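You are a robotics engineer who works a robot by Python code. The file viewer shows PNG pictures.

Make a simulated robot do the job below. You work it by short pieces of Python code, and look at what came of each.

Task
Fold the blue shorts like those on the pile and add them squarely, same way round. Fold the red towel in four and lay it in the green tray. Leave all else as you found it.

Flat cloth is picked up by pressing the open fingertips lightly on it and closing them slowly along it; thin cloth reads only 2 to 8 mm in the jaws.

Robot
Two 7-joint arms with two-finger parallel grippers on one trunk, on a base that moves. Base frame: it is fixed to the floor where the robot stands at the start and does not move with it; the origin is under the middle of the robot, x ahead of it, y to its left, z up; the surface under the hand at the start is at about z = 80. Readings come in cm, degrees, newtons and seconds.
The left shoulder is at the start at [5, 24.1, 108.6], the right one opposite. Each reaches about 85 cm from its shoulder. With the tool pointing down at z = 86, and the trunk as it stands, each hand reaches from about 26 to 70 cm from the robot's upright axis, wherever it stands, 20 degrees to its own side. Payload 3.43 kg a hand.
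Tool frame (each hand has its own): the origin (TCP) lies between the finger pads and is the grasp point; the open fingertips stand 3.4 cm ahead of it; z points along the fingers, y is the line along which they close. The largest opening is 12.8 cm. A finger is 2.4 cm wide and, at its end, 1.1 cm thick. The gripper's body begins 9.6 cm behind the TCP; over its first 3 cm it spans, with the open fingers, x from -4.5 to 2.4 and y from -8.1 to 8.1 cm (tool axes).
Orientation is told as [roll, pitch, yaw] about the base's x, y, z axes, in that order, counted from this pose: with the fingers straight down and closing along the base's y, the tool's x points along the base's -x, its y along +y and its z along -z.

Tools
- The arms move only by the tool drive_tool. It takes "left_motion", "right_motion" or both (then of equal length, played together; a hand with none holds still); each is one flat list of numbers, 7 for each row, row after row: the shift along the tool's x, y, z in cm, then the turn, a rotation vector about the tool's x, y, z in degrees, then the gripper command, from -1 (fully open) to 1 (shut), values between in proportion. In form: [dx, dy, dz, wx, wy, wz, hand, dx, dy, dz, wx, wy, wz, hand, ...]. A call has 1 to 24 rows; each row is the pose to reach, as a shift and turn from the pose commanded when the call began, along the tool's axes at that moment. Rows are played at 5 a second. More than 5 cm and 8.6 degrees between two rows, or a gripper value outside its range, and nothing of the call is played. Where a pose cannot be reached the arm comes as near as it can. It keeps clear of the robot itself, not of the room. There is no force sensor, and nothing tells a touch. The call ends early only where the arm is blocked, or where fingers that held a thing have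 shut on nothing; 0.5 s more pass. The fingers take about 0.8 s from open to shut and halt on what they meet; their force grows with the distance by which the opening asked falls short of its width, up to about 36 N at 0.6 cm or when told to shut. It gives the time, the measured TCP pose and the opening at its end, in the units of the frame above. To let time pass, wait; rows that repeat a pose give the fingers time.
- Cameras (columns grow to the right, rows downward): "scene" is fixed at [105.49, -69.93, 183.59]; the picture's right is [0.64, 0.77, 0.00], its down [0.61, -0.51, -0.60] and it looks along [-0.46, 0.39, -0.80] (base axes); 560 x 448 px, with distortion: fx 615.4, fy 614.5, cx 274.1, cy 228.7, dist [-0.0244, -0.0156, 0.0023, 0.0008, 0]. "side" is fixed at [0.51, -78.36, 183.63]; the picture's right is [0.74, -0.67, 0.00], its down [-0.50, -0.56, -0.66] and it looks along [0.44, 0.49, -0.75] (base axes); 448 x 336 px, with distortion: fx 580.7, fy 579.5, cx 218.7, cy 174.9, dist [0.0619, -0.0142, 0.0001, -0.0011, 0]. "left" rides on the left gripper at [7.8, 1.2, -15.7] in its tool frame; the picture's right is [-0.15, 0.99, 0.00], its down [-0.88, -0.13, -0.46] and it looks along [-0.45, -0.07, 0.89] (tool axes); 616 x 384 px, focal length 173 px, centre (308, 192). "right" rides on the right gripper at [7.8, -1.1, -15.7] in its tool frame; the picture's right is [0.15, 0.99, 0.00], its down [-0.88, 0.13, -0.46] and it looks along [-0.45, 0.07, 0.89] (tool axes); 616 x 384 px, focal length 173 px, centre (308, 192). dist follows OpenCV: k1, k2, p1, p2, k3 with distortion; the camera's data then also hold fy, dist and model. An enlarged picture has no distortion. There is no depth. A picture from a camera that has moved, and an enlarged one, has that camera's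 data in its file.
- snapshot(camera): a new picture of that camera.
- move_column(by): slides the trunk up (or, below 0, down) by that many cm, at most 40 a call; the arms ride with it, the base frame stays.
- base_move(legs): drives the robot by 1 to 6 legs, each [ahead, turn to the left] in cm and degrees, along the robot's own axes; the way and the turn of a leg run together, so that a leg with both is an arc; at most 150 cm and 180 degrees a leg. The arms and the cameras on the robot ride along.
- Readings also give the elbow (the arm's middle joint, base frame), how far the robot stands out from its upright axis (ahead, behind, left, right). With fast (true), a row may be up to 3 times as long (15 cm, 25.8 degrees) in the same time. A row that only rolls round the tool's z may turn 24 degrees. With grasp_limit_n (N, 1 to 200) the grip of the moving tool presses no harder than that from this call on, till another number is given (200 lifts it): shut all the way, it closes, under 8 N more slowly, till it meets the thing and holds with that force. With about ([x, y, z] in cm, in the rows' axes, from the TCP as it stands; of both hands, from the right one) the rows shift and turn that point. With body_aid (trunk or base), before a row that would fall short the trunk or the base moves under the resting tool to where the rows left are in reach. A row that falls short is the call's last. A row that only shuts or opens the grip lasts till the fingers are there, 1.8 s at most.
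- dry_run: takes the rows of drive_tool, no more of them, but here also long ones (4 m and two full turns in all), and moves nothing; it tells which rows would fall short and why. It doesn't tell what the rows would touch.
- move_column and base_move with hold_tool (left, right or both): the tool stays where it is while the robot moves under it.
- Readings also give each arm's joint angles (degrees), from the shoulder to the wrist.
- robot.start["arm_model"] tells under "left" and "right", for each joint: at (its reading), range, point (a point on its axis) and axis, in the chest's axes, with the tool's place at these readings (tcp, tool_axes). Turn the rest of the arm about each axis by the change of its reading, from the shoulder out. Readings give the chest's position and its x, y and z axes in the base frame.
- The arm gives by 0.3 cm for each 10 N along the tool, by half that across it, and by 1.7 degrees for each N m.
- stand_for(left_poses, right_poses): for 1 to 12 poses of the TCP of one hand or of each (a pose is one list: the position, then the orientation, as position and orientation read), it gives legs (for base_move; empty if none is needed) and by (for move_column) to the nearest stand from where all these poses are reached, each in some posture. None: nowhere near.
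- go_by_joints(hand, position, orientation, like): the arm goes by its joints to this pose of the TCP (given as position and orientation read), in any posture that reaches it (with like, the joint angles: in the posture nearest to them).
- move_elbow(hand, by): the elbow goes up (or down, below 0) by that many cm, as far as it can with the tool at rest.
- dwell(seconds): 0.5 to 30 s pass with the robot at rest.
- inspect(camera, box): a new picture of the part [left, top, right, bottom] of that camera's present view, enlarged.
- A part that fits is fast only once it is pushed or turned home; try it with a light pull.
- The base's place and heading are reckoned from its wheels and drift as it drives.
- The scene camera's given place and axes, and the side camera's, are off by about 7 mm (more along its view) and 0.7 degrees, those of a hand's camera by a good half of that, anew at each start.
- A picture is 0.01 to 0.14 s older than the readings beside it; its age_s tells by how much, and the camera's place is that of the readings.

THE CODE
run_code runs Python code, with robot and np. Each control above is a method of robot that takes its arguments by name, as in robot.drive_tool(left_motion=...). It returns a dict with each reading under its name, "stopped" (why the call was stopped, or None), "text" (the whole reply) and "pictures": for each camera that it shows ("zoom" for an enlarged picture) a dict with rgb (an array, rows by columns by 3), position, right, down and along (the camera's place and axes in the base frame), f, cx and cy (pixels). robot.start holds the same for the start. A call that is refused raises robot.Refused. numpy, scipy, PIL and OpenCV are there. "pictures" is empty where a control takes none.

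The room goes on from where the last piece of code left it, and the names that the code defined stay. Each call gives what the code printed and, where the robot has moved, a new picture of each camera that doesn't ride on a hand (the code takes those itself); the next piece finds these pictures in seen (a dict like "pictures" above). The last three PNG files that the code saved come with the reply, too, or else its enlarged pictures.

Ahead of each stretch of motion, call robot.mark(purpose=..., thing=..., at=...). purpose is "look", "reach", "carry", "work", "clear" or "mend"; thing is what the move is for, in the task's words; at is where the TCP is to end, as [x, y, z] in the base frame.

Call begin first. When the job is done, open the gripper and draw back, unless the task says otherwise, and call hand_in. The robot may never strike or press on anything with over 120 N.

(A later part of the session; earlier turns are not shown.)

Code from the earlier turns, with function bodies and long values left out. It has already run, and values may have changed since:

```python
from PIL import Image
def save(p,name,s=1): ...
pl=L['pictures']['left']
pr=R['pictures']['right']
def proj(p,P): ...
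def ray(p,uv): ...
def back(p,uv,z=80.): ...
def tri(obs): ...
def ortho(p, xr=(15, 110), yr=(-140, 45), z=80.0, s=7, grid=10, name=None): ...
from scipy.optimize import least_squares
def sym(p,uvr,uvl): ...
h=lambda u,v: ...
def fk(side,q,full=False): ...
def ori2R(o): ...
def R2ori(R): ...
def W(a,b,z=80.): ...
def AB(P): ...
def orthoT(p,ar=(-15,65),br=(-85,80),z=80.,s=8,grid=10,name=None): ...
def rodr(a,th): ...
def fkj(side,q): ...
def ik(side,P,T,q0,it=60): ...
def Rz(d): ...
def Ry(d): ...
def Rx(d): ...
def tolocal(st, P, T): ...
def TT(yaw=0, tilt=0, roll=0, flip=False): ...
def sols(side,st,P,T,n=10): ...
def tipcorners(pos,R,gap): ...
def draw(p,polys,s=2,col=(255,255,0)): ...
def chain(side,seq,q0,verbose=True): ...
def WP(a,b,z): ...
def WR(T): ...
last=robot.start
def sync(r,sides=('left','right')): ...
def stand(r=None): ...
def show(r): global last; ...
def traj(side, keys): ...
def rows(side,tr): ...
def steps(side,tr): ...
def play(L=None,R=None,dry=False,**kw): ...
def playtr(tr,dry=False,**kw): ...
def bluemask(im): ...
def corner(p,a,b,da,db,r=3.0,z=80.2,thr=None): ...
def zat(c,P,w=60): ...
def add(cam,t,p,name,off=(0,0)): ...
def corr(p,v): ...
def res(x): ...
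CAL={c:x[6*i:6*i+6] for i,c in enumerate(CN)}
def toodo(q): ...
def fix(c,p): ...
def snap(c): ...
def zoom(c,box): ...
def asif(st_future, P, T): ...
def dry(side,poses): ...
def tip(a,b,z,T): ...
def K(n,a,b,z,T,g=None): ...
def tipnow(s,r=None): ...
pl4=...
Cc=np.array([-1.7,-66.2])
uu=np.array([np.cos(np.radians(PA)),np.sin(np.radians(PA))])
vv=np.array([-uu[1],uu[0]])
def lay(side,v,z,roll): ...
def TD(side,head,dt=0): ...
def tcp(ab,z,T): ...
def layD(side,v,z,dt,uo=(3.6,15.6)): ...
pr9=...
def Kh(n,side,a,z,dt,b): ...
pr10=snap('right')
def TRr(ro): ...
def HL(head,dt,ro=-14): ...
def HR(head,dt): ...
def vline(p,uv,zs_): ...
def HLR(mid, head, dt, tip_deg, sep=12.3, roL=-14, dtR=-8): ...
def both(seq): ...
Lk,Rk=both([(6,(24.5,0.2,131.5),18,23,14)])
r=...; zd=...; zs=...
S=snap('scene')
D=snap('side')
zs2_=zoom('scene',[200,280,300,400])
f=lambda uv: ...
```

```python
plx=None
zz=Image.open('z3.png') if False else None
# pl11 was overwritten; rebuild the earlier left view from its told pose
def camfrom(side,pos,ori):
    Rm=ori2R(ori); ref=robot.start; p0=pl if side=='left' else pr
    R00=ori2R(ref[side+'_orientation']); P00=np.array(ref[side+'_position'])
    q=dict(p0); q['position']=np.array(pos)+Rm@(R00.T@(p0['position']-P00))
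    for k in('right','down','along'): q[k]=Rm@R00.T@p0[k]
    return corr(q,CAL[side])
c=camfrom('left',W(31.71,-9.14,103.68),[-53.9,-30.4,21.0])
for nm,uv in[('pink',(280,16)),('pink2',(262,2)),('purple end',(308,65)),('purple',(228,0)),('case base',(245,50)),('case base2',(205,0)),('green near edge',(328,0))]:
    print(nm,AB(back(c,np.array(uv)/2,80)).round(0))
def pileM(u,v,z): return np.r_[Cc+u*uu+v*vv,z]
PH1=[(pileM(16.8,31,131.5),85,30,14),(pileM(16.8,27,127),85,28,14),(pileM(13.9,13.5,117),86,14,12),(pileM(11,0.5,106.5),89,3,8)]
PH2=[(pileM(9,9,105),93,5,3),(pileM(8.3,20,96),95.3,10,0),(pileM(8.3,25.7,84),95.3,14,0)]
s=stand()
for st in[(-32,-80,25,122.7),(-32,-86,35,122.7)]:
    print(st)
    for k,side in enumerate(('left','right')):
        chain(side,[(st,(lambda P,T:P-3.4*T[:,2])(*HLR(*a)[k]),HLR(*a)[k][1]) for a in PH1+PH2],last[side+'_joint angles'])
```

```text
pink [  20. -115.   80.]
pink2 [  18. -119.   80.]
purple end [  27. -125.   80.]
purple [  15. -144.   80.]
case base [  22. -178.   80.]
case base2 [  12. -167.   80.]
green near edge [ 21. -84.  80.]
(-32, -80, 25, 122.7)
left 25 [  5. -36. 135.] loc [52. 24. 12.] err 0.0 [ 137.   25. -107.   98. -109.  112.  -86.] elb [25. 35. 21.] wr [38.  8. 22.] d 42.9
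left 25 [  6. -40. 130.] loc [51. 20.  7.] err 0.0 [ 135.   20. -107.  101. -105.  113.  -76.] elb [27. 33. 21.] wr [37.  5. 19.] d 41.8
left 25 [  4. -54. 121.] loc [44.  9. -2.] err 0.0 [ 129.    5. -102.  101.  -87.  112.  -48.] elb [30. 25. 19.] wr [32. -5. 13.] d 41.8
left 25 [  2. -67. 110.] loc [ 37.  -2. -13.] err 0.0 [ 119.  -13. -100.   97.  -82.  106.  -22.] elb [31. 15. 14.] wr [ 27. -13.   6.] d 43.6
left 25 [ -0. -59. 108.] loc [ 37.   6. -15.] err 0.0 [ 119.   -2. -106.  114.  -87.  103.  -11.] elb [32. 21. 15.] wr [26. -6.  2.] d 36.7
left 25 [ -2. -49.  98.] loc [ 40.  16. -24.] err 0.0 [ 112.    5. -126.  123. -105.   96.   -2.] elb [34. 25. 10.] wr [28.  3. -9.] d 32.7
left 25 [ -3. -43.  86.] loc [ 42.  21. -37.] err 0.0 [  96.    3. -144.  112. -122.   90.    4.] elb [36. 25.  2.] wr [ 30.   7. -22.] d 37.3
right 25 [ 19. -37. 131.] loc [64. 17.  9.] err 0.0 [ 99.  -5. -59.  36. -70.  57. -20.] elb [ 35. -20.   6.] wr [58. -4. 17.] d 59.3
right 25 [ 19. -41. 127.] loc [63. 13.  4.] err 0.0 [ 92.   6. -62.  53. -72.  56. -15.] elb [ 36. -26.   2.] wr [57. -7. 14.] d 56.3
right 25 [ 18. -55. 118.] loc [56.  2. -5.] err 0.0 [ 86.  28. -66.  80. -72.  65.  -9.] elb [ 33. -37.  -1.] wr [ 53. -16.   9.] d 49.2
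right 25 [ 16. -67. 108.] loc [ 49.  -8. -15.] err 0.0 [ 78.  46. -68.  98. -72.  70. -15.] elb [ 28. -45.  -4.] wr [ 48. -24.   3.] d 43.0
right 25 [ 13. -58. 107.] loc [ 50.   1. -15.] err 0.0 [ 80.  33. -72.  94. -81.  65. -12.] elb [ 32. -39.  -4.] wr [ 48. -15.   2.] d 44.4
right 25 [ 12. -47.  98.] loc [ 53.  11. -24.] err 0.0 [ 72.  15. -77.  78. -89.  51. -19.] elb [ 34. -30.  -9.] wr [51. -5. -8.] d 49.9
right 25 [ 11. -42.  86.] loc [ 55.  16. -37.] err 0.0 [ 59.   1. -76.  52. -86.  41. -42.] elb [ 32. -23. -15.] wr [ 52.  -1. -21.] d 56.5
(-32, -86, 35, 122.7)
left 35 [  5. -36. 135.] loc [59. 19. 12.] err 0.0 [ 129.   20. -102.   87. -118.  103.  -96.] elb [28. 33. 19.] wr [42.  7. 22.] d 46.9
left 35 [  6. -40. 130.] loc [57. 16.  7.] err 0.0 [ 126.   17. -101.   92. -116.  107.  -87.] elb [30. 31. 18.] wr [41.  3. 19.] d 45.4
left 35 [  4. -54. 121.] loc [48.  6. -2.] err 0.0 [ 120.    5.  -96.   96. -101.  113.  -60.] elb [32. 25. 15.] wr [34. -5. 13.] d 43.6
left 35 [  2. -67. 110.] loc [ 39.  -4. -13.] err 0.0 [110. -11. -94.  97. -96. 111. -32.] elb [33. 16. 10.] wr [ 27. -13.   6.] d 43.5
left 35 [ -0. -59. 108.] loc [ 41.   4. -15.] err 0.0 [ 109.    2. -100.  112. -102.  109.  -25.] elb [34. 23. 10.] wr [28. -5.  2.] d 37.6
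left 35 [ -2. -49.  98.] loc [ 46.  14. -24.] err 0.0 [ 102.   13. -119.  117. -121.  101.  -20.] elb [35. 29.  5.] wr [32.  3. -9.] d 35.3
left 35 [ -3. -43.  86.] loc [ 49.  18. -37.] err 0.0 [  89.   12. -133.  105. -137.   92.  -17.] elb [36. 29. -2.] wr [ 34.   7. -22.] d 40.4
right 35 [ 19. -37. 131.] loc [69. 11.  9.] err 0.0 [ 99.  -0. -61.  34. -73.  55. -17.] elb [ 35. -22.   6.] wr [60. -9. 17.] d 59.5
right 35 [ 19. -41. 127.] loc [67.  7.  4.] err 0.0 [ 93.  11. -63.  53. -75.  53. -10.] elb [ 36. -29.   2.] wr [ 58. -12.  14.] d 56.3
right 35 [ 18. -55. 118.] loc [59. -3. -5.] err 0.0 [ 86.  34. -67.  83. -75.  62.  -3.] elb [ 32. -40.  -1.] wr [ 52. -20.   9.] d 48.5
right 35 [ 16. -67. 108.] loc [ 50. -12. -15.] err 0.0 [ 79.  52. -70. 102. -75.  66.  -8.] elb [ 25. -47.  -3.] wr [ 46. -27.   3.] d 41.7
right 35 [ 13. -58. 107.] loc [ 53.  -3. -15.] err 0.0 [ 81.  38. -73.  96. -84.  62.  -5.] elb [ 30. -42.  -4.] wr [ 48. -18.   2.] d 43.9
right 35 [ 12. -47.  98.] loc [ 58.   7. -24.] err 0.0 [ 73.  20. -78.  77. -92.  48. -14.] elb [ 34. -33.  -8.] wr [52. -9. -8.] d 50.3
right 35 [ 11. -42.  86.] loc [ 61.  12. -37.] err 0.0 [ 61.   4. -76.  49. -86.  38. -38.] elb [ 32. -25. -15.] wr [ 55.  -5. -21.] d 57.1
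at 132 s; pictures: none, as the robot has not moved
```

```python
def simlegs(st,legs):
    a,b,th=st[:3]
    for d,t in legs:
        c=d if abs(t)<1e-6 else 2*d/np.radians(t)*np.sin(np.radians(t)/2)
        a+=c*np.cos(np.radians(th+t/2)); b+=c*np.sin(np.radians(th+t/2)); th+=t
    return np.array([a,b,th])
s=stand(); goal=np.array([-32.3,-79,24])
def mk(v): return [[-16,-40],[14,-90-s[2]+40],[v[0],0],[v[1],v[2]]]
v=least_squares(lambda v:simlegs(s,mk(v))-goal,[70,9,115]).x; legs=mk(v); print(np.round(legs,1),[simlegs(s,legs[:i]).round(1) for i in(1,2,3,4)])
robot.mark(purpose='carry',thing='blue shorts',at=list(W(*pileM(22,30,131))))
Lk,Rk=both([(4,(24,0.2,136),18,30,14)])
r=play(L=Lk,R=Rk,dry=True)
if 'every row is in reach' in r['text']:
    r=play(L=Lk,R=Rk)
    r=robot.base_move(legs=[[float(a),float(b)] for a,b in legs]); sync(r); show(r); print(r['text'][-200:])
    pl13=snap('left'); pr13=snap('right'); save(pr13,'r.png',2); save(pl13,'l.png',2)
```

```text
[[-16.  -40. ]
 [ 14.  -46.2]
 [ 70.9   0. ]
 [  8.3 114. ]] [array([-43.5,   8.2, -43.8]), array([-38.2,  -4.3, -90. ]), array([-38.2, -75.2, -90. ]), array([-32.3, -79. ,  24. ])]
rows 4 {'left': (np.float64(1.1), np.float64(1.8)), 'right': (np.float64(1.1), np.float64(1.8))}
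every row is in reach
rows 4 {'left': (np.float64(1.1), np.float64(1.8)), 'right': (np.float64(1.1), np.float64(1.8))}
t 133.4 stopped None stand [-29.2   1.9  -3.8 122.7]
  left ab [ 18.98   5.55 139.09] ori [14.7, -62.8, -7.6] gap 0.44 q [136.8, 20.7, -85.8, 104.8, -106.5, 100.8, -100.0] err [-0.15 -0.03  0.09]
  right ab [ 23.17  -7.13 135.96] ori [-38.8, 62.0, 173.1] gap 0.74 q [109.1, 43.0, -69.4, 111.0, -106.5, 60.8, 61.0] err [-0.01  0.04  0.19]
t 150.2 stopped stopped in leg 4: the robot was blocked (the scanner: something stands in the base's way); the commanded pose is now the measured one stand [-35.4 -78.9  12.3 122.7]
  left ab [ 10.19 -61.99 138.99] ori [15.1, -62.7, 8.0] gap 0.41 q [136.6, 20.6, -85.9, 104.8, -106.8, 100.6, -100.1] err [0. 0. 0.]
  right ab [ 17.56 -73.03 135.9 ] ori [-38.9, 61.8, -171.0] gap 0.55 q [108.9, 43.0, -69.2, 111.0, -106.4, 60.9, 61.0] err [0. 0. 0.]
, 0.2638, -0.0002], [-0.2638, 0.9646, 0.0], [0.0002, 0.0001, 1.0]]
stopped in leg 4: the robot was blocked (the scanner: something stands in the base's way); the commanded pose is now the measured one
at 150 s; pictures: scene, side, r.png, l.png
```

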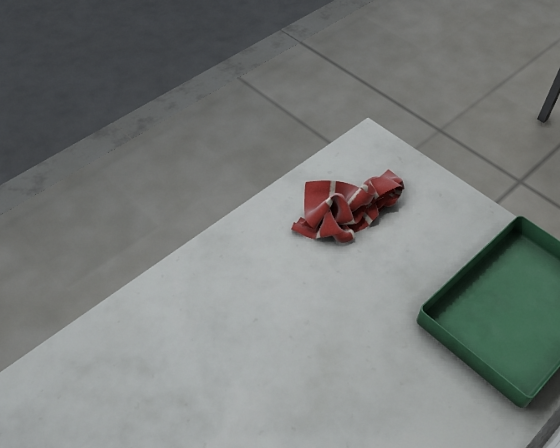

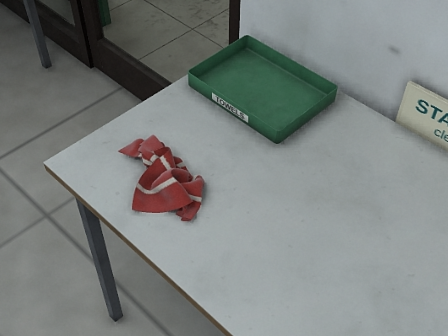

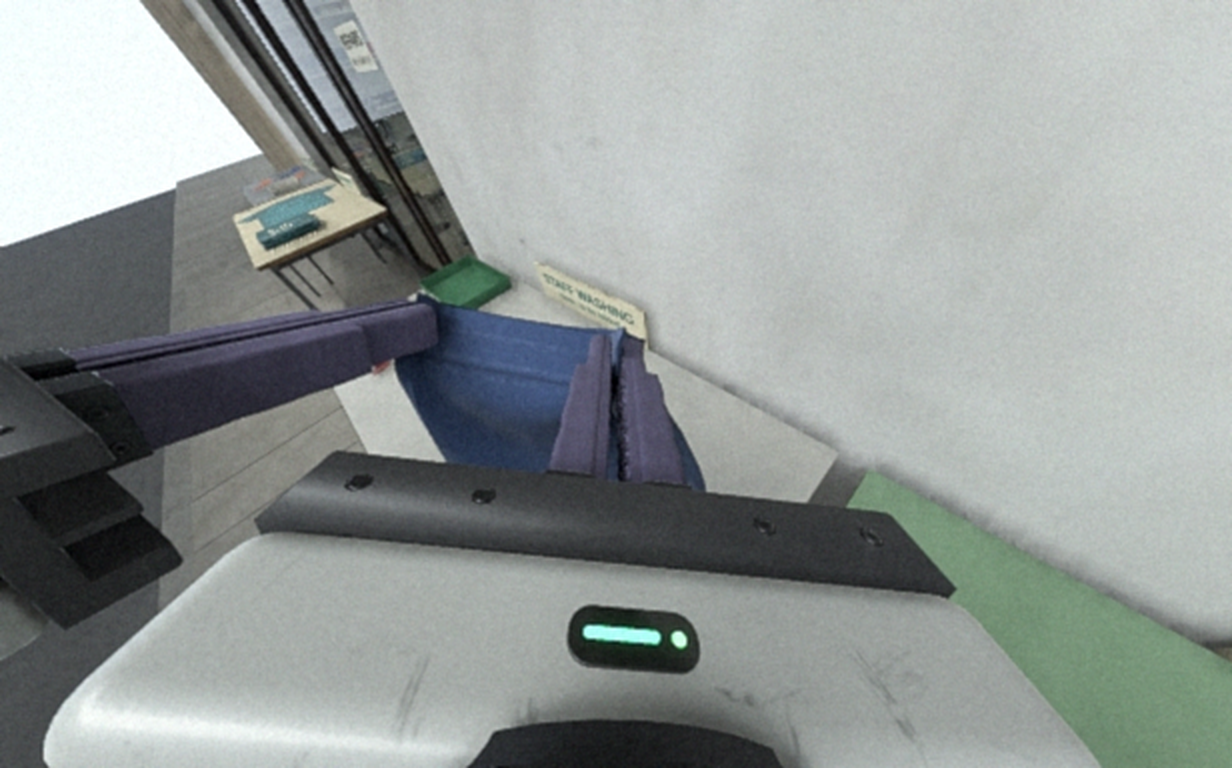

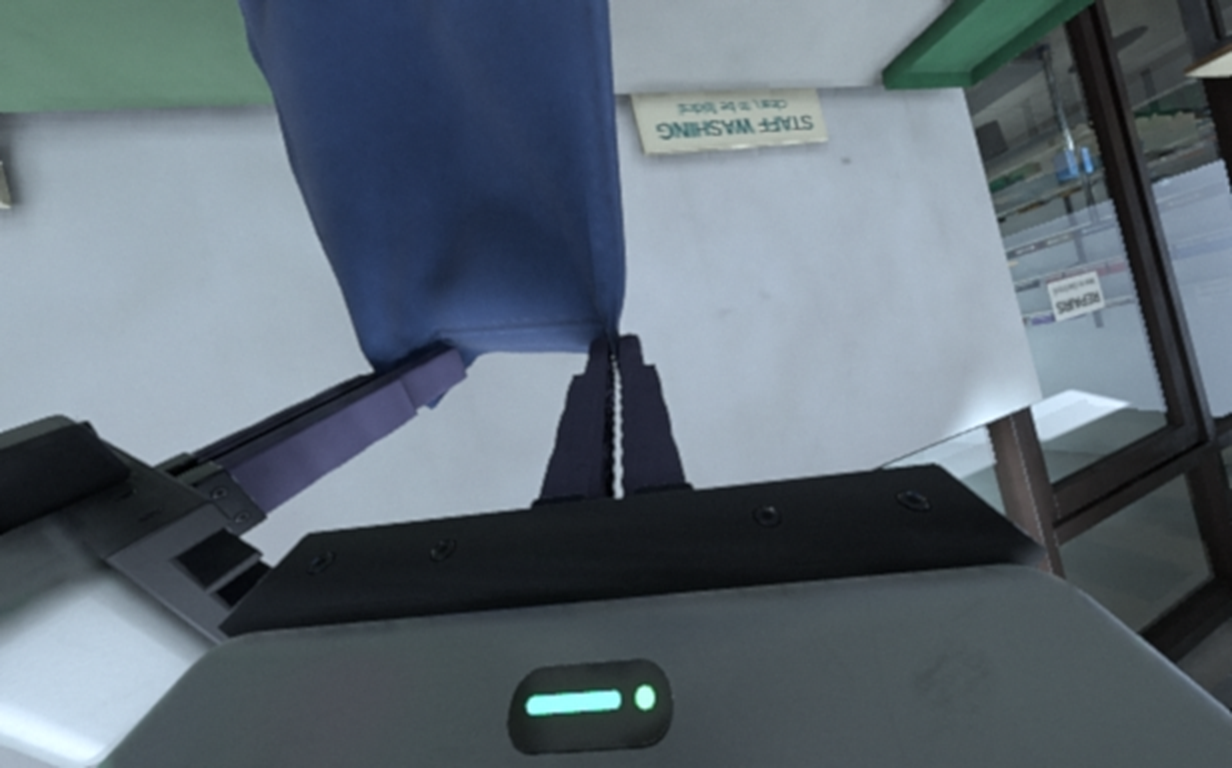

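```python
print(r['text'])
z=zoom('right',[260,135,370,215]); save(z,'z1.png',1.8)
z=zoom('right',[180,120,420,260]); save(z,'z2.png',1.8)
z=zoom('left',[90,0,340,220]); save(z,'z3.png',1.8)
```

```text
time: 150.2
left_position: [59.12, -113.17, 138.99]
left_orientation: [15.1, -62.7, 8.0]
left_finger_gap: 0.41
left_joint angles: [136.6, 20.6, -85.9, 104.8, -106.8, 100.6, -100.1]
left_elbow: [30.2, -94.1, 144.4]
right_position: [67.06, -123.81, 135.9]
right_orientation: [-38.9, 61.8, -171.0]
right_finger_gap: 0.55
right_joint angles: [108.9, 43.0, -69.2, 111.0, -106.4, 60.9, 61.0]
right_elbow: [52.6, -167.9, 131.1]
trunk travel left (down, up): [-39.8, 0.3]
robot x, y, heading: [14.43, -132.4, 15.3]
stands out: [57.0, 28.0, 38.0, 51.0]
chest position: [14.58, -132.74, 122.67]
chest axes: [[0.9646, 0.2638, -0.0002], [-0.2638, 0.9646, 0.0], [0.0002, 0.0001, 1.0]]
stopped in leg 4: the robot was blocked (the scanner: something stands in the base's way); the commanded pose is now the measured one
at 150 s; pictures: z1.png, z2.png, z3.png
```

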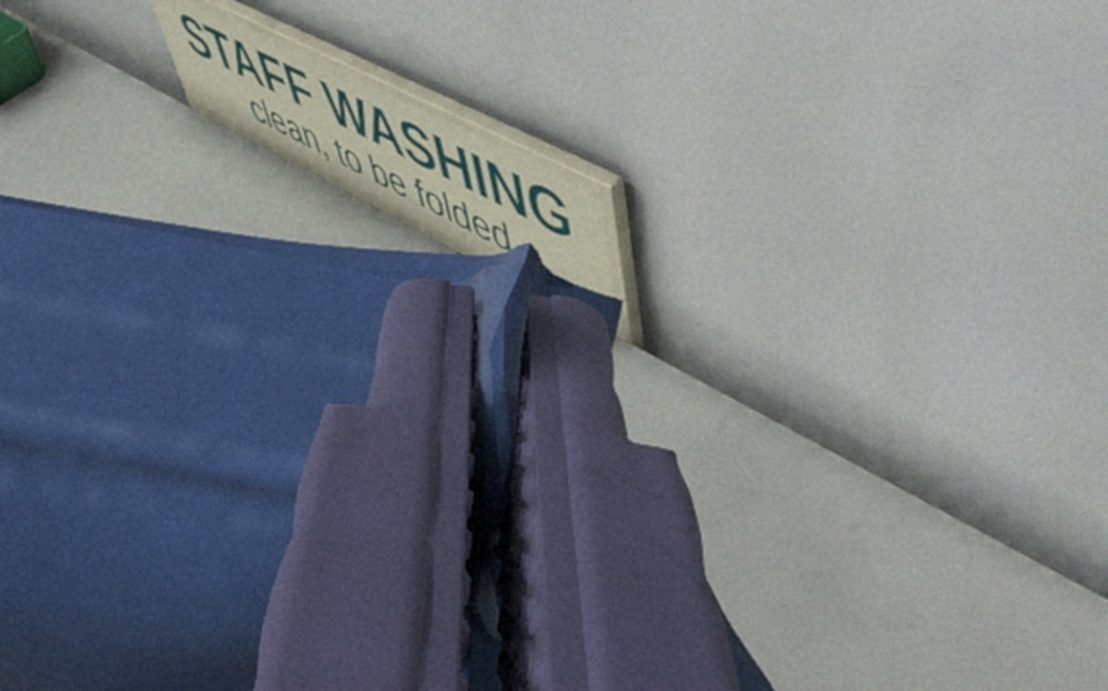

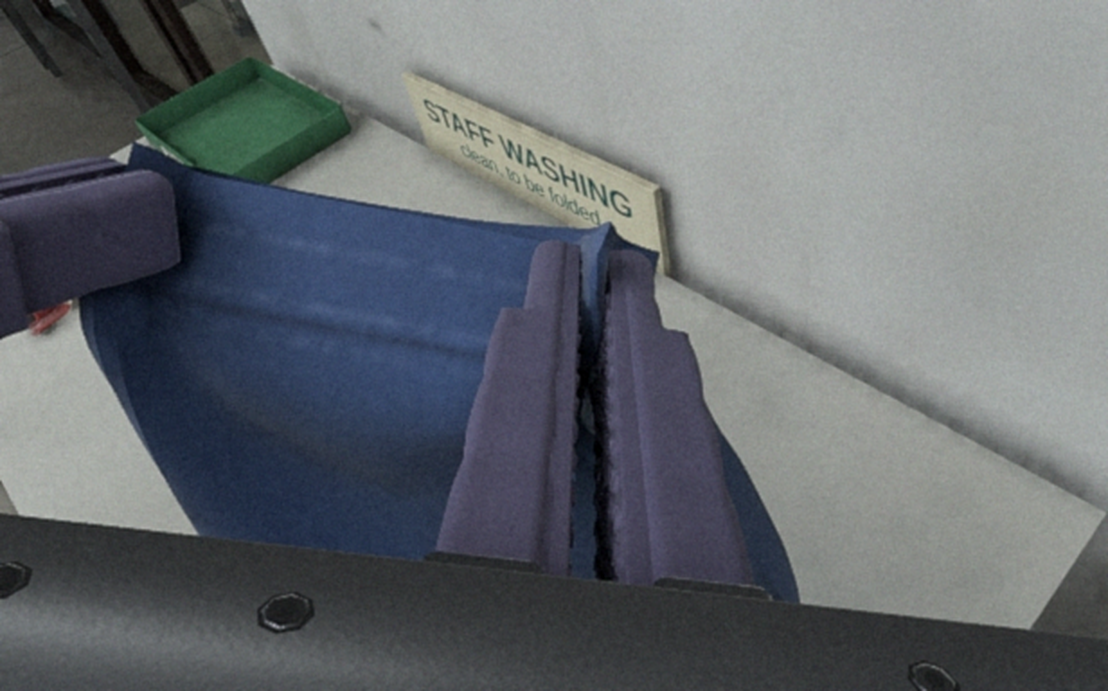

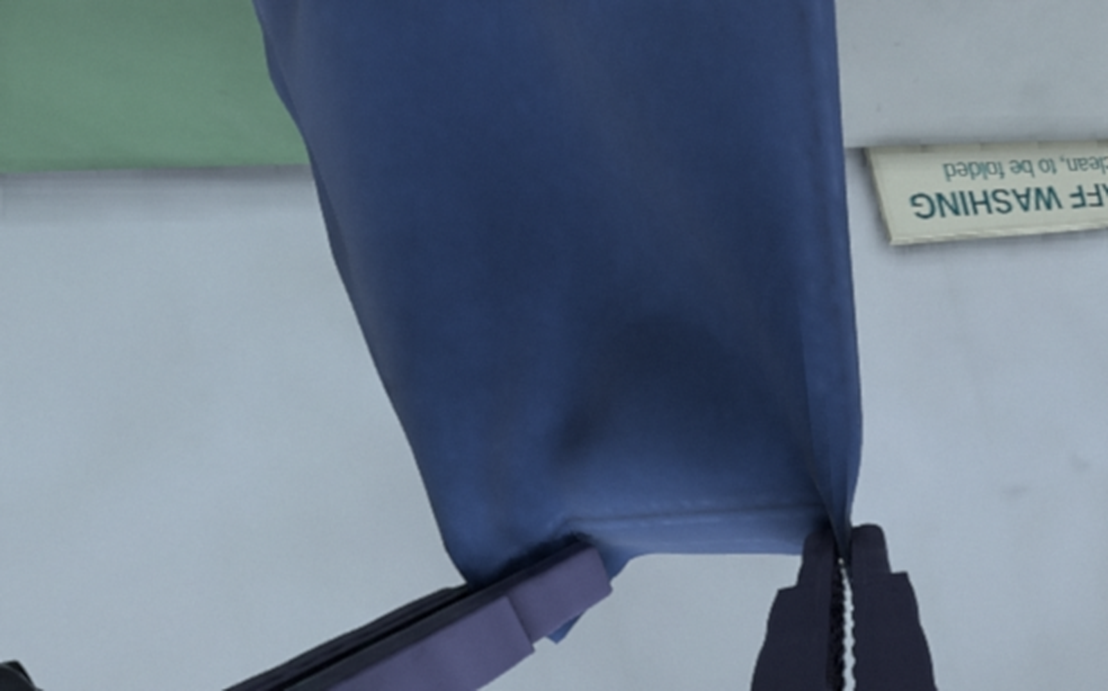

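```python
c11=camfrom('right',W(31.03,-25.3,102.12),[-10.9,35.9,-176.4])
h2=lambda u,v:np.array([u/2,v/2])
L3={}
for nm,ob in {'tcorner':[(pr10,h2(1024,483)),(c11,h2(1192,268))],'signTR':[(pr10,h2(748,324)),(c11,h2(758,70)),(pl4,h2(476,517))][:2],'signTL':[(pr10,h2(492,245)),(c11,h2(280,7))],'signBR':[(pr10,h2(726,377)),(c11,h2(724,186)),(pr9,h2(833,203))]}.items():
    X,e=tri(ob); L3[nm]=X; print(nm,AB(X).round(1),e)
print('flat',AB(back(c11,h2(1192,268),80)).round(1),AB(back(pr10,h2(1024,483),80)).round(1),AB(back(c11,h2(724,186),80)).round(1), AB(back(pr9,h2(833,203),80)).round(1))
zr=zoom('right',[180,120,420,260]); f=lambda u,v:np.array([u,v])/1.8
print('now tcorner',AB(back(zr,f(1104,513),80)).round(1),'right edge',AB(back(zr,f(1030,630),80)).round(1),'signBR',AB(back(zr,f(672,276),80)).round(1))
print('signTR',AB(back(zr,f(660,187),L3['signTR'][2])).round(1),'signTL',AB(back(zr,f(406,73),L3['signTL'][2])).round(1))
print('front edge',[AB(back(pr13,h2(*uv),80)).round(1) for uv in[(336,392),(366,450)]])
print('tray far right foot: now',AB(back(zr,f(349,131),80)).round(1),'then',AB(back(c11,h2(254,140),80)).round(1))
print('old right edge',AB(back(c11,h2(1200,760),80)).round(1))
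```

```text
tcorner [ 62.8 -83.8  78.4] [array([-0.4,  0.2]), array([ 0.9, -0.4])]
signTR [ 66.2 -30.2  90.4] [array([-0., -0.]), array([-0.,  0.])]
signTL [64.2 20.7 91.9] [array([ 0.1, -0.6]), array([0.7, 1.7])]
signBR [ 63.3 -30.4  78.5] [array([-1. ,  0.4]), array([ 0.4, -0.1]), array([ 2. , -1.2])]
flat [ 61.3 -81.4  80. ] [ 61.3 -82.   80. ] [ 62.  -30.2  80. ] [ 61.6 -29.7  80. ]
now tcorner [ 59.7 -81.8  80. ] right edge [ 46.1 -82.   80. ] signBR [ 60.5 -31.1  80. ]
signTR [ 63.4 -28.   90.4] signTL [61.9 20.6 91.9]
front edge [array([-11. ,  38.8,  80. ]), array([-11.4,   6.4,  80. ])]
tray far right foot: now [55.8 36.  80. ] then [57.1 36.  80. ]
old right edge [ 13.5 -81.3  80. ]
at 150 s; pictures: 234_zoom.png
```

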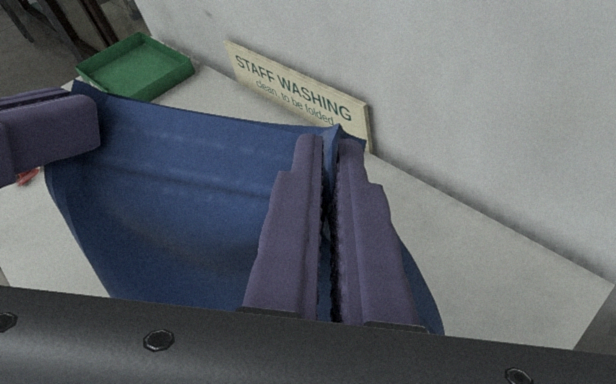

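```python
Cc=np.array([-3.2,-66.6])
def dry2(seq,st=None):
    tl=[];tr=[]
    for a in seq:
        (p1,T1),(p2,T2)=HLR(*a)
        if st is None: A=tip(*p1,T1); B=tip(*p2,T2)
        else: A=asif(st,p1-3.4*T1[:,2],T1); B=asif(st,p2-3.4*T2[:,2],T2)
        tl.append((*A,0)); tr.append((*B,0))
    r=robot.dry_run(left_motion=rows('left',tl),right_motion=rows('right',tr)); print(r['text'])
PRE=[(pileM(16.8,14,134),62,30,14)]
PH1=[(pileM(16.8,30,131),85,32,14),(pileM(16.8,27,127),85,29,14),(pileM(13.9,13.5,117),86,16,12),(pileM(11,0.5,106.5),89,5,8)]
PH2=[(pileM(9,9,105),93,7,3),(pileM(8.3,20,96),95.3,10,0),(pileM(8.3,25.7,84),95.3,15,0)]
s=stand(); print(s)
dry2(PRE+PH1+PH2)
dry2(PRE+PH1+PH2,(s[0],s[1],24,s[3]))
```

```text
(np.float64(-35.4454236249568), np.float64(-78.85299514950181), 12.3, 122.67)
right hand would fall short: row 2, 3, 8 (row 2: the arm is stretched; short by 3.2 cm and 4.0 degrees; the last pose is in reach with the trunk moved by -10.0 cm; with body_aid the robot looks for a place from which the rows are in reach)
every row is in reach
at 150 s; pictures: scene, side
```

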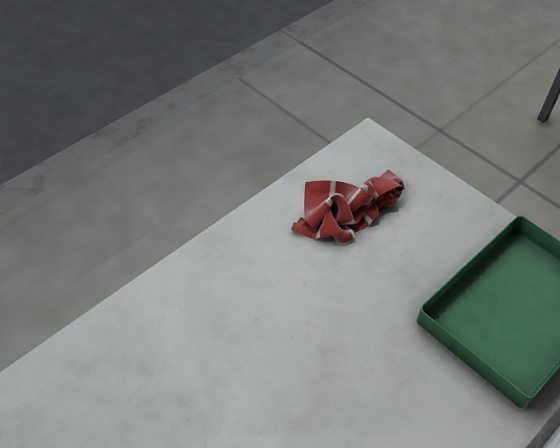

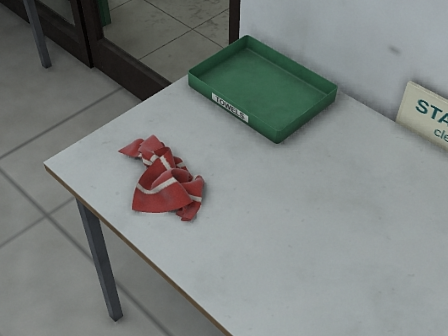

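```python
r=robot.base_move(legs=[[0,12.0]]); sync(r); show(r); print(tipnow('left'),tipnow('right'))
dry2(PRE+PH1+PH2)
```

```text
t 151.9 stopped None stand [-35.6 -78.8  24.3 122.7]
  left ab [  5.54 -52.86 138.97] ori [15.1, -62.7, 20.1] gap 0.41 q [136.6, 20.6, -85.9, 104.8, -106.7, 100.7, -100.1] err [0. 0. 0.]
  right ab [ 15.06 -62.06 135.86] ori [-38.9, 61.8, -158.9] gap 0.53 q [108.9, 43.0, -69.2, 111.1, -106.5, 61.0, 61.1] err [0. 0. 0.]
[  8.07 -51.16 137.46] [ 16.62 -59.31 134.61]
left hand would fall short: row 5 (row 5: the arm would meet the robot's body; short by 0.9 cm and 1.0 degrees; another posture of the arm reaches the last pose; with body_aid the robot looks for a place from which the rows are in reach)
at 153 s; pictures: scene, side
```

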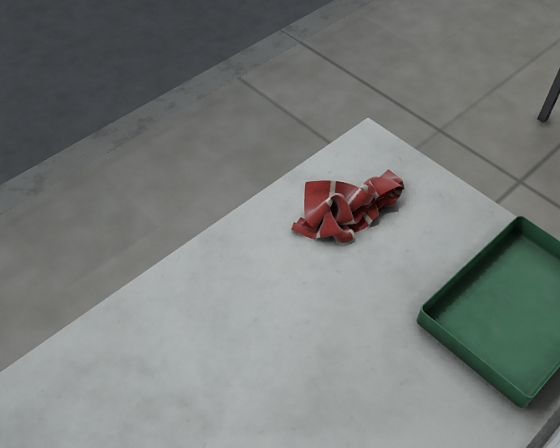

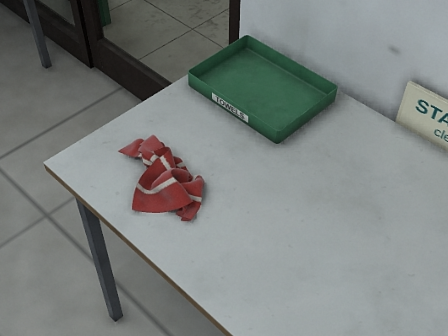

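```python
for P3 in[(pileM(11,0.5,106.5),89,3,8,12.3,-7),(pileM(11,1.5,106.5),89,3,8,12.3,-7,-4)]:
    dry2(PH1[:3]+[P3]+PH2)
robot.mark(purpose='carry',thing='blue shorts (legs onto the pile)',at=list(W(*pileM(18,12,118))))
Lk,Rk=both([(6,pileM(16.8,21,134),68,31,14),(6,*PH1[0]),(2,*PH1[0]),(3,*PH1[1]),(7,pileM(13.6,11.5,115.3),86,13,11.5,12.3,-11)])
r=play(L=Lk,R=Rk,dry=True)
if 'every row is in reach' in r['text']:
    r=play(L=Lk,R=Rk)
    pl14=snap('left'); pr14=snap('right'); save(pr14,'r.png',2); save(pl14,'l.png',2)
    orthoT(pr14,(-15,40),(-75,-20),82.2,14,5,'o1.png')
```

```text
left hand would fall short: row 4 (row 4: the arm would meet the robot's body; short by 1.0 cm and 1.0 degrees; another posture of the arm reaches the last pose; with body_aid the robot looks for a place from which the rows are in reach)
every row is in reach
rows 24 {'left': (np.float64(3.5), np.float64(3.6)), 'right': (np.float64(3.3), np.float64(3.6))}
every row is in reach
rows 24 {'left': (np.float64(3.5), np.float64(3.6)), 'right': (np.float64(3.3), np.float64(3.6))}
t 162.1 stopped None stand [-35.6 -78.8  24.3 122.6]
  left ab [  2.68 -56.01 118.71] ori [4.2, -47.5, 73.5] gap 0.41 q [137.8, -6.0, -113.9, 93.5, -74.5, 100.0, -50.0] err [ 0.01 -0.1  -0.11]
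  right ab [ 15.91 -56.88 116.11] ori [-25.5, 47.0, -104.3] gap 0.53 q [83.0, 30.8, -63.8, 81.0, -71.2, 67.5, -13.0] err [-0.1  -0.   -0.07]
at 163 s; pictures: scene, side, r.png, l.png, o1.png
```

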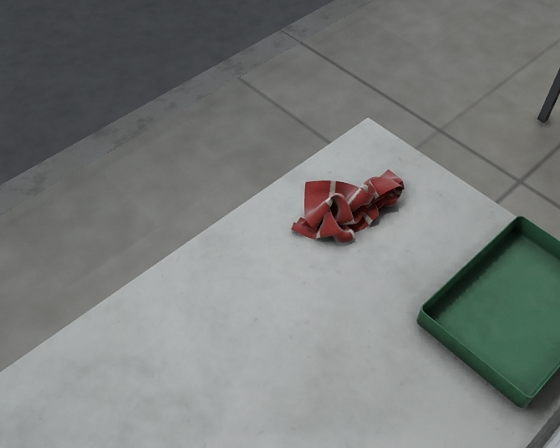

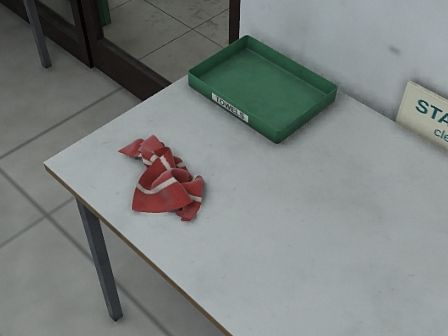

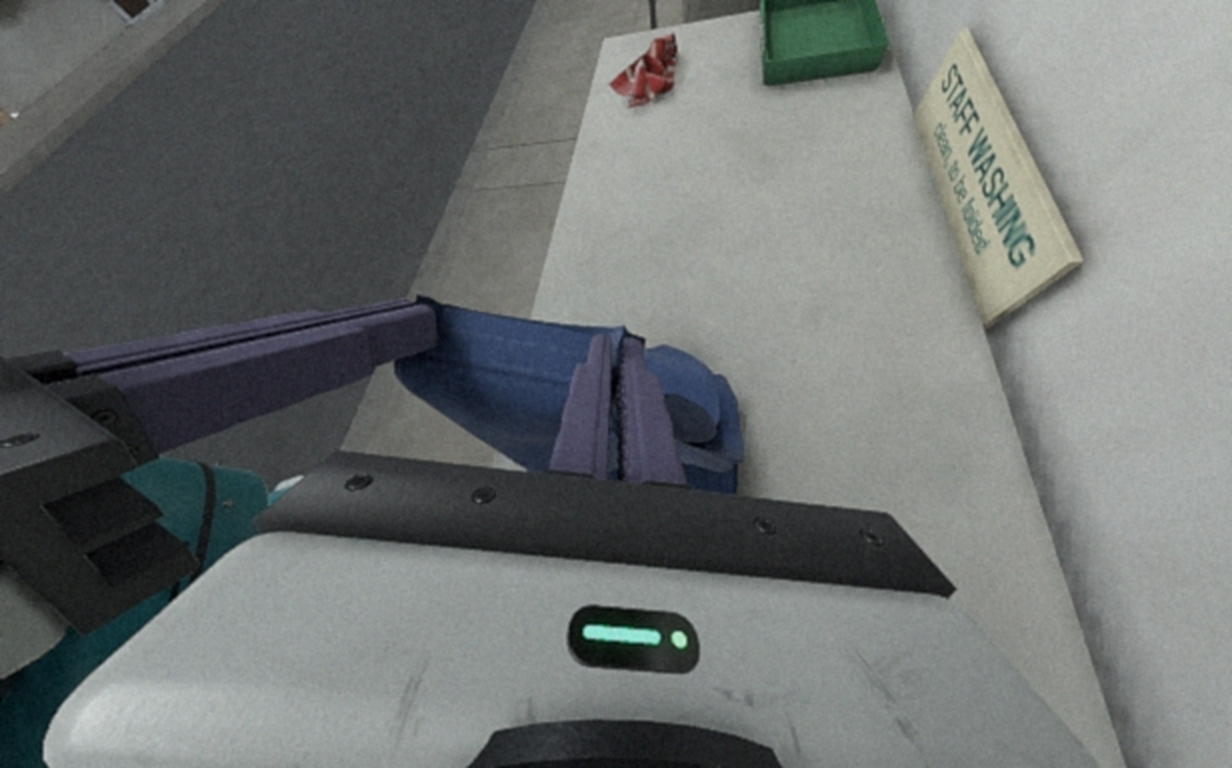

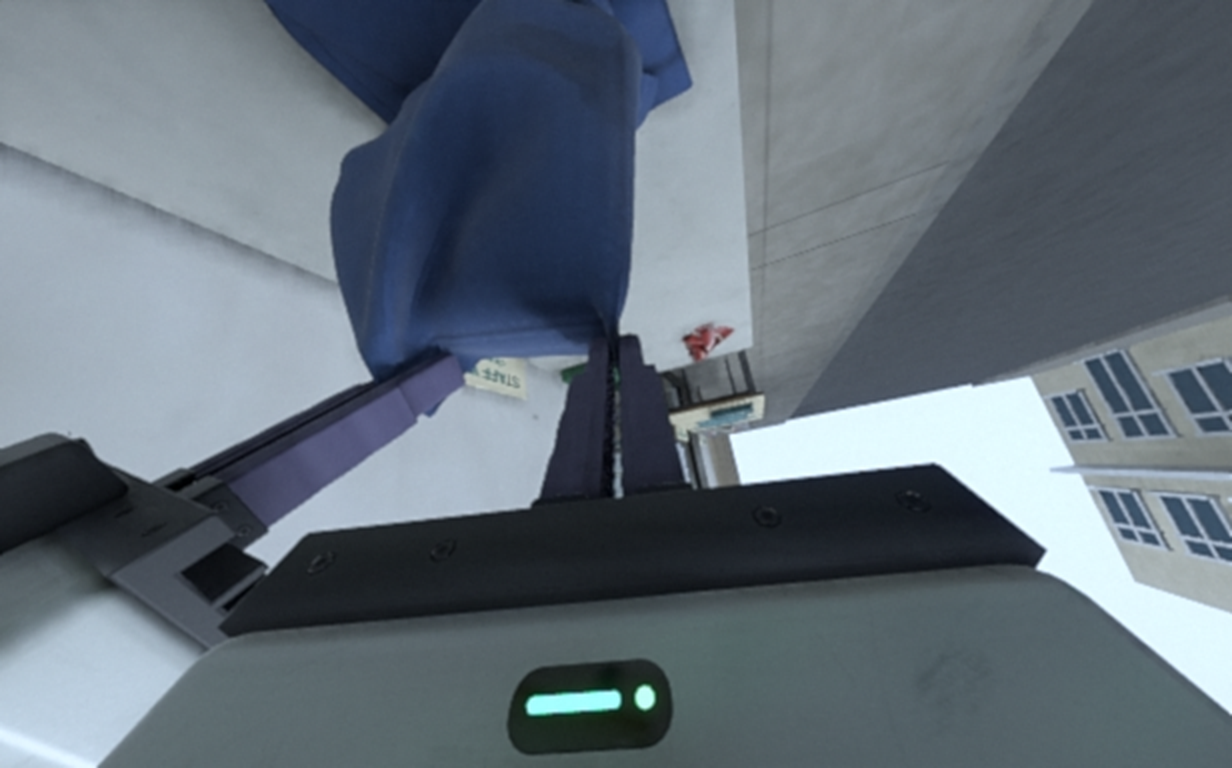

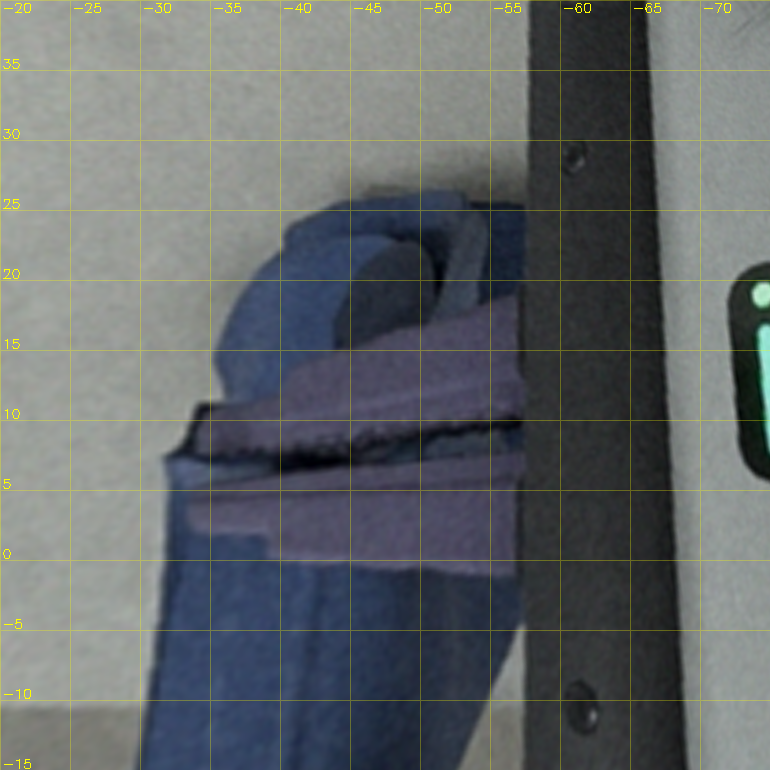

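```python
z=zoom('right',[300,160,400,255]); save(z,'z1.png',2)
z=zoom('left',[120,0,370,130]); save(z,'z2.png',2)
orthoT(pl14,(-15,40),(-75,-20),82.2,14,5,'o1.png')
```

```text
at 164 s; pictures: z1.png, z2.png, o1.png
```

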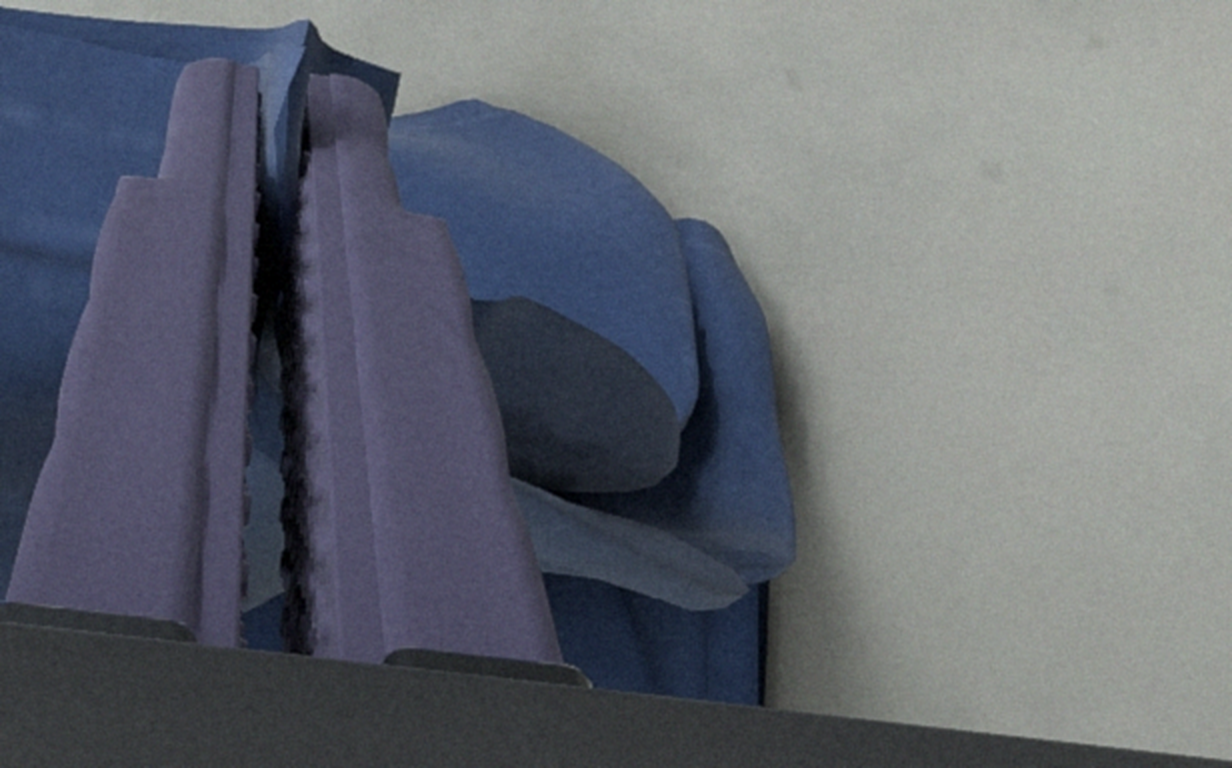

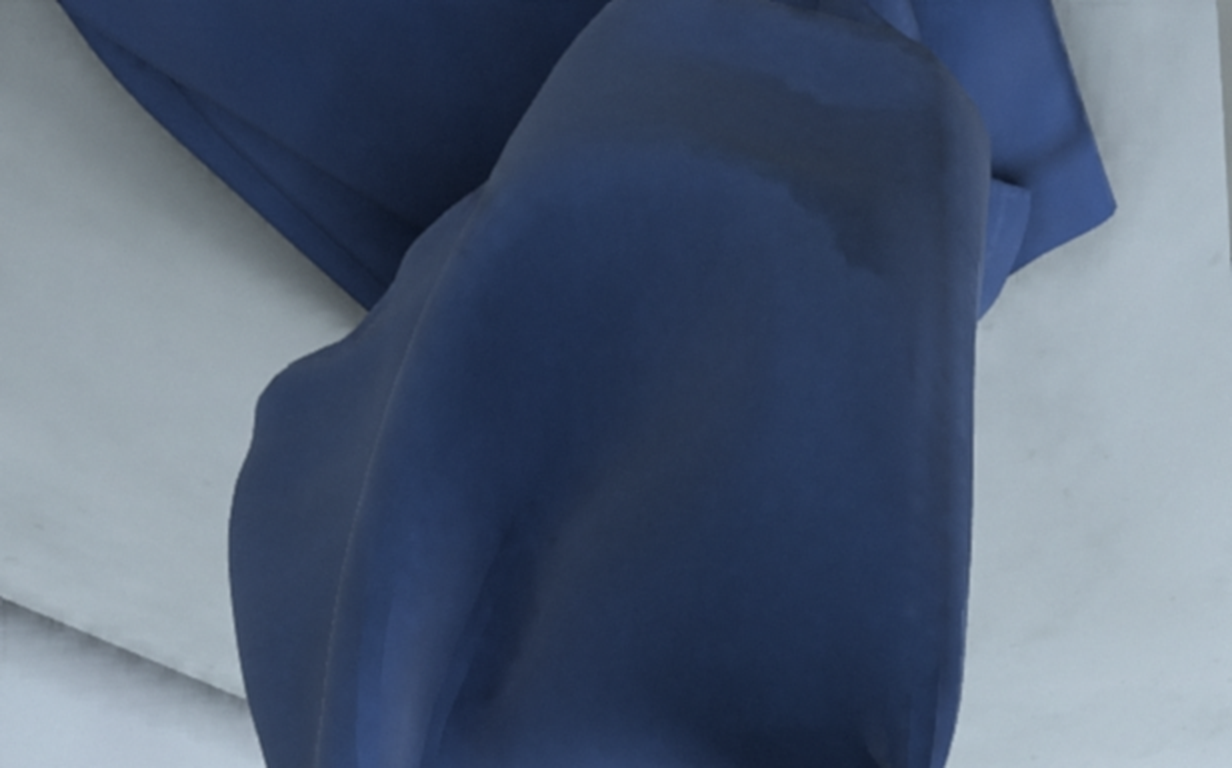

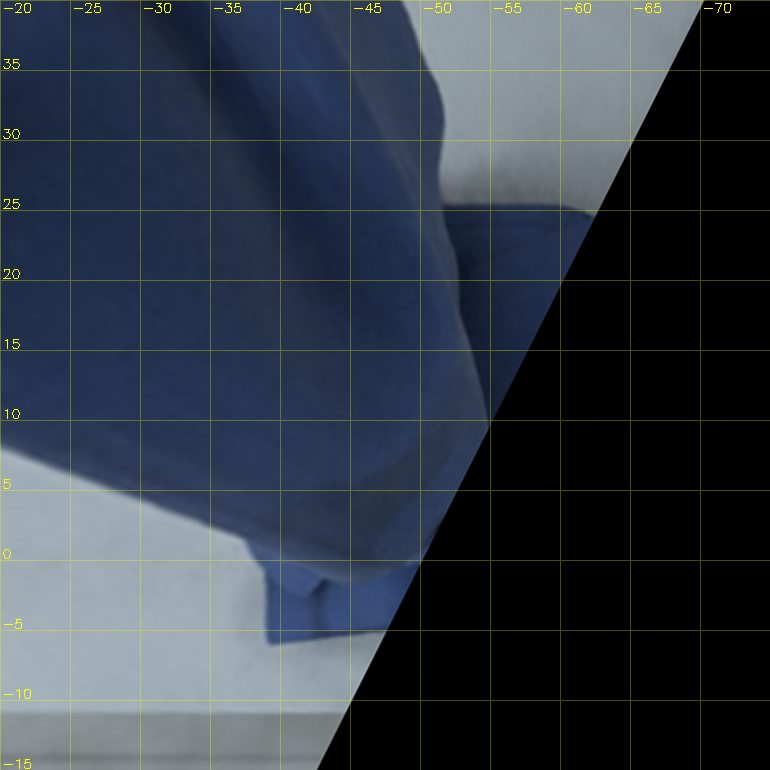

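```python
Cc=np.array([-3.1,-66.2])
Lk,Rk=both([(9,pileM(12.5,1.5,114),88,8,9,12.3,-7,-4)])
r=play(L=Lk,R=Rk,dry=True)
if 'every row is in reach' in r['text']:
    r=play(L=Lk,R=Rk)
    pl14=snap('left'); pr14=snap('right'); save(pr14,'r.png',2); save(pl14,'l.png',2)
    z=zoom('right',[250,130,400,255]); save(z,'z1.png',2)
```

```text
rows 9 {'left': (np.float64(1.1), np.float64(0.7)), 'right': (np.float64(1.0), np.float64(0.4))}
left hand would fall short: row 8, 9 (row 8: the arm would meet the robot's body; short by 1.0 cm and 1.0 degrees; no clear posture reaches the last pose from here; it does with the tool turned by [-2.0, -11.0, -10.0] degrees about the base axes; with body_aid the robot looks for a place from which the rows are in reach)
at 164 s; pictures: scene, side
```

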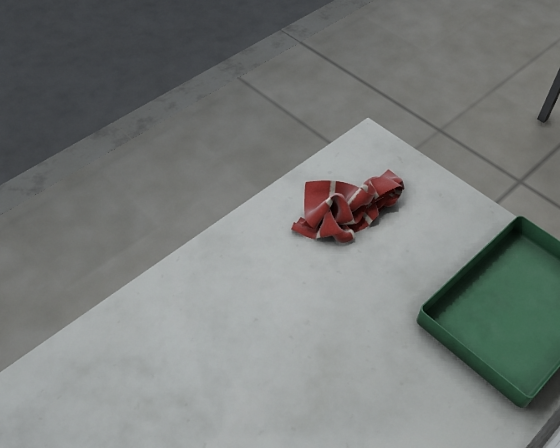

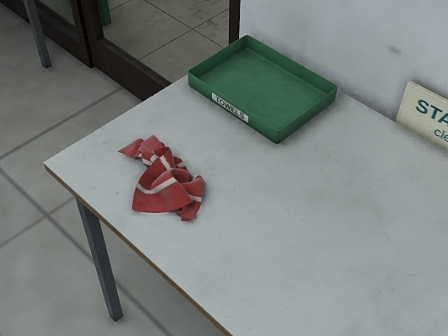

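```python
for v,hd,dt,tp,ro,dr in[(1.5,88,0,9,-7,4),(1.5,82,2,9,-5,2),(1.5,88,-4,12,-7,8),(3,88,4,9,-7,0),(0,85,-5,12,-5,8)]:
    print(v,hd,dt,tp,ro,dr); dry2([(pileM(13,6,114.5),87,8,10,12.3,-9,-4),(pileM(12.5,v,114),hd,dt,tp,12.3,ro,dr),(pileM(11,v+.5,106.5),hd,dt,tp-2,12.3,ro,dr)])
```

```text
1.5 88 0 9 -7 4
every row is in reach
1.5 82 2 9 -5 2
every row is in reach
1.5 88 -4 12 -7 8
every row is in reach
3 88 4 9 -7 0
every row is in reach
0 85 -5 12 -5 8
every row is in reach
at 164 s; pictures: scene, side
```

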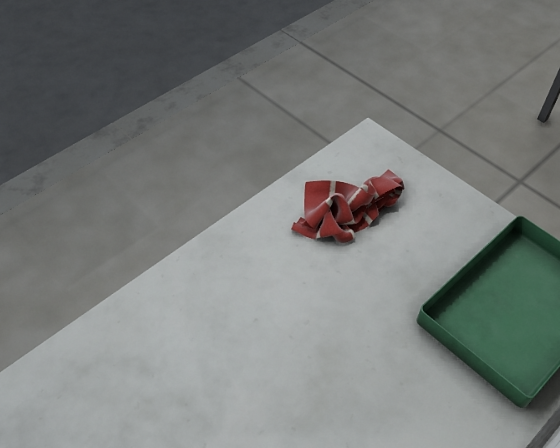

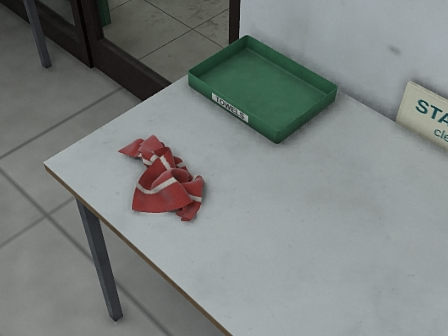

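```python
Lk,Rk=both([(5,pileM(13,6,114.5),87,6,10,12.3,-9,-4),(5,pileM(12.5,1.0,114),87,-1,10,12.3,-6,-2)])
r=play(L=Lk,R=Rk,dry=True)
if 'every row is in reach' in r['text']:
    r=play(L=Lk,R=Rk)
    pl14=snap('left'); pr14=snap('right'); save(pr14,'r.png',2); save(pl14,'l.png',2)
    z=zoom('right',[230,100,400,235]); save(z,'z1.png',2)
```

```text
rows 10 {'left': (np.float64(1.0), np.float64(1.5)), 'right': (np.float64(1.0), np.float64(1.0))}
every row is in reach
rows 10 {'left': (np.float64(1.0), np.float64(1.5)), 'right': (np.float64(1.0), np.float64(1.0))}
t 166.7 stopped None stand [-35.6 -78.8  24.3 122.7]
  left ab [  3.04 -65.56 117.84] ori [4.7, -33.5, 77.6] gap 0.41 q [126.9, -13.6, -100.2, 76.3, -71.4, 108.9, -46.8] err [ 0.07  0.04 -0.06]
  right ab [ 15.96 -66.56 115.33] ori [-21.4, 39.6, -98.9] gap 0.53 q [83.6, 42.4, -62.8, 88.2, -67.6, 78.2, -15.1] err [-0.13  0.03 -0.05]
at 168 s; pictures: scene, side, r.png, l.png, z1.png
```

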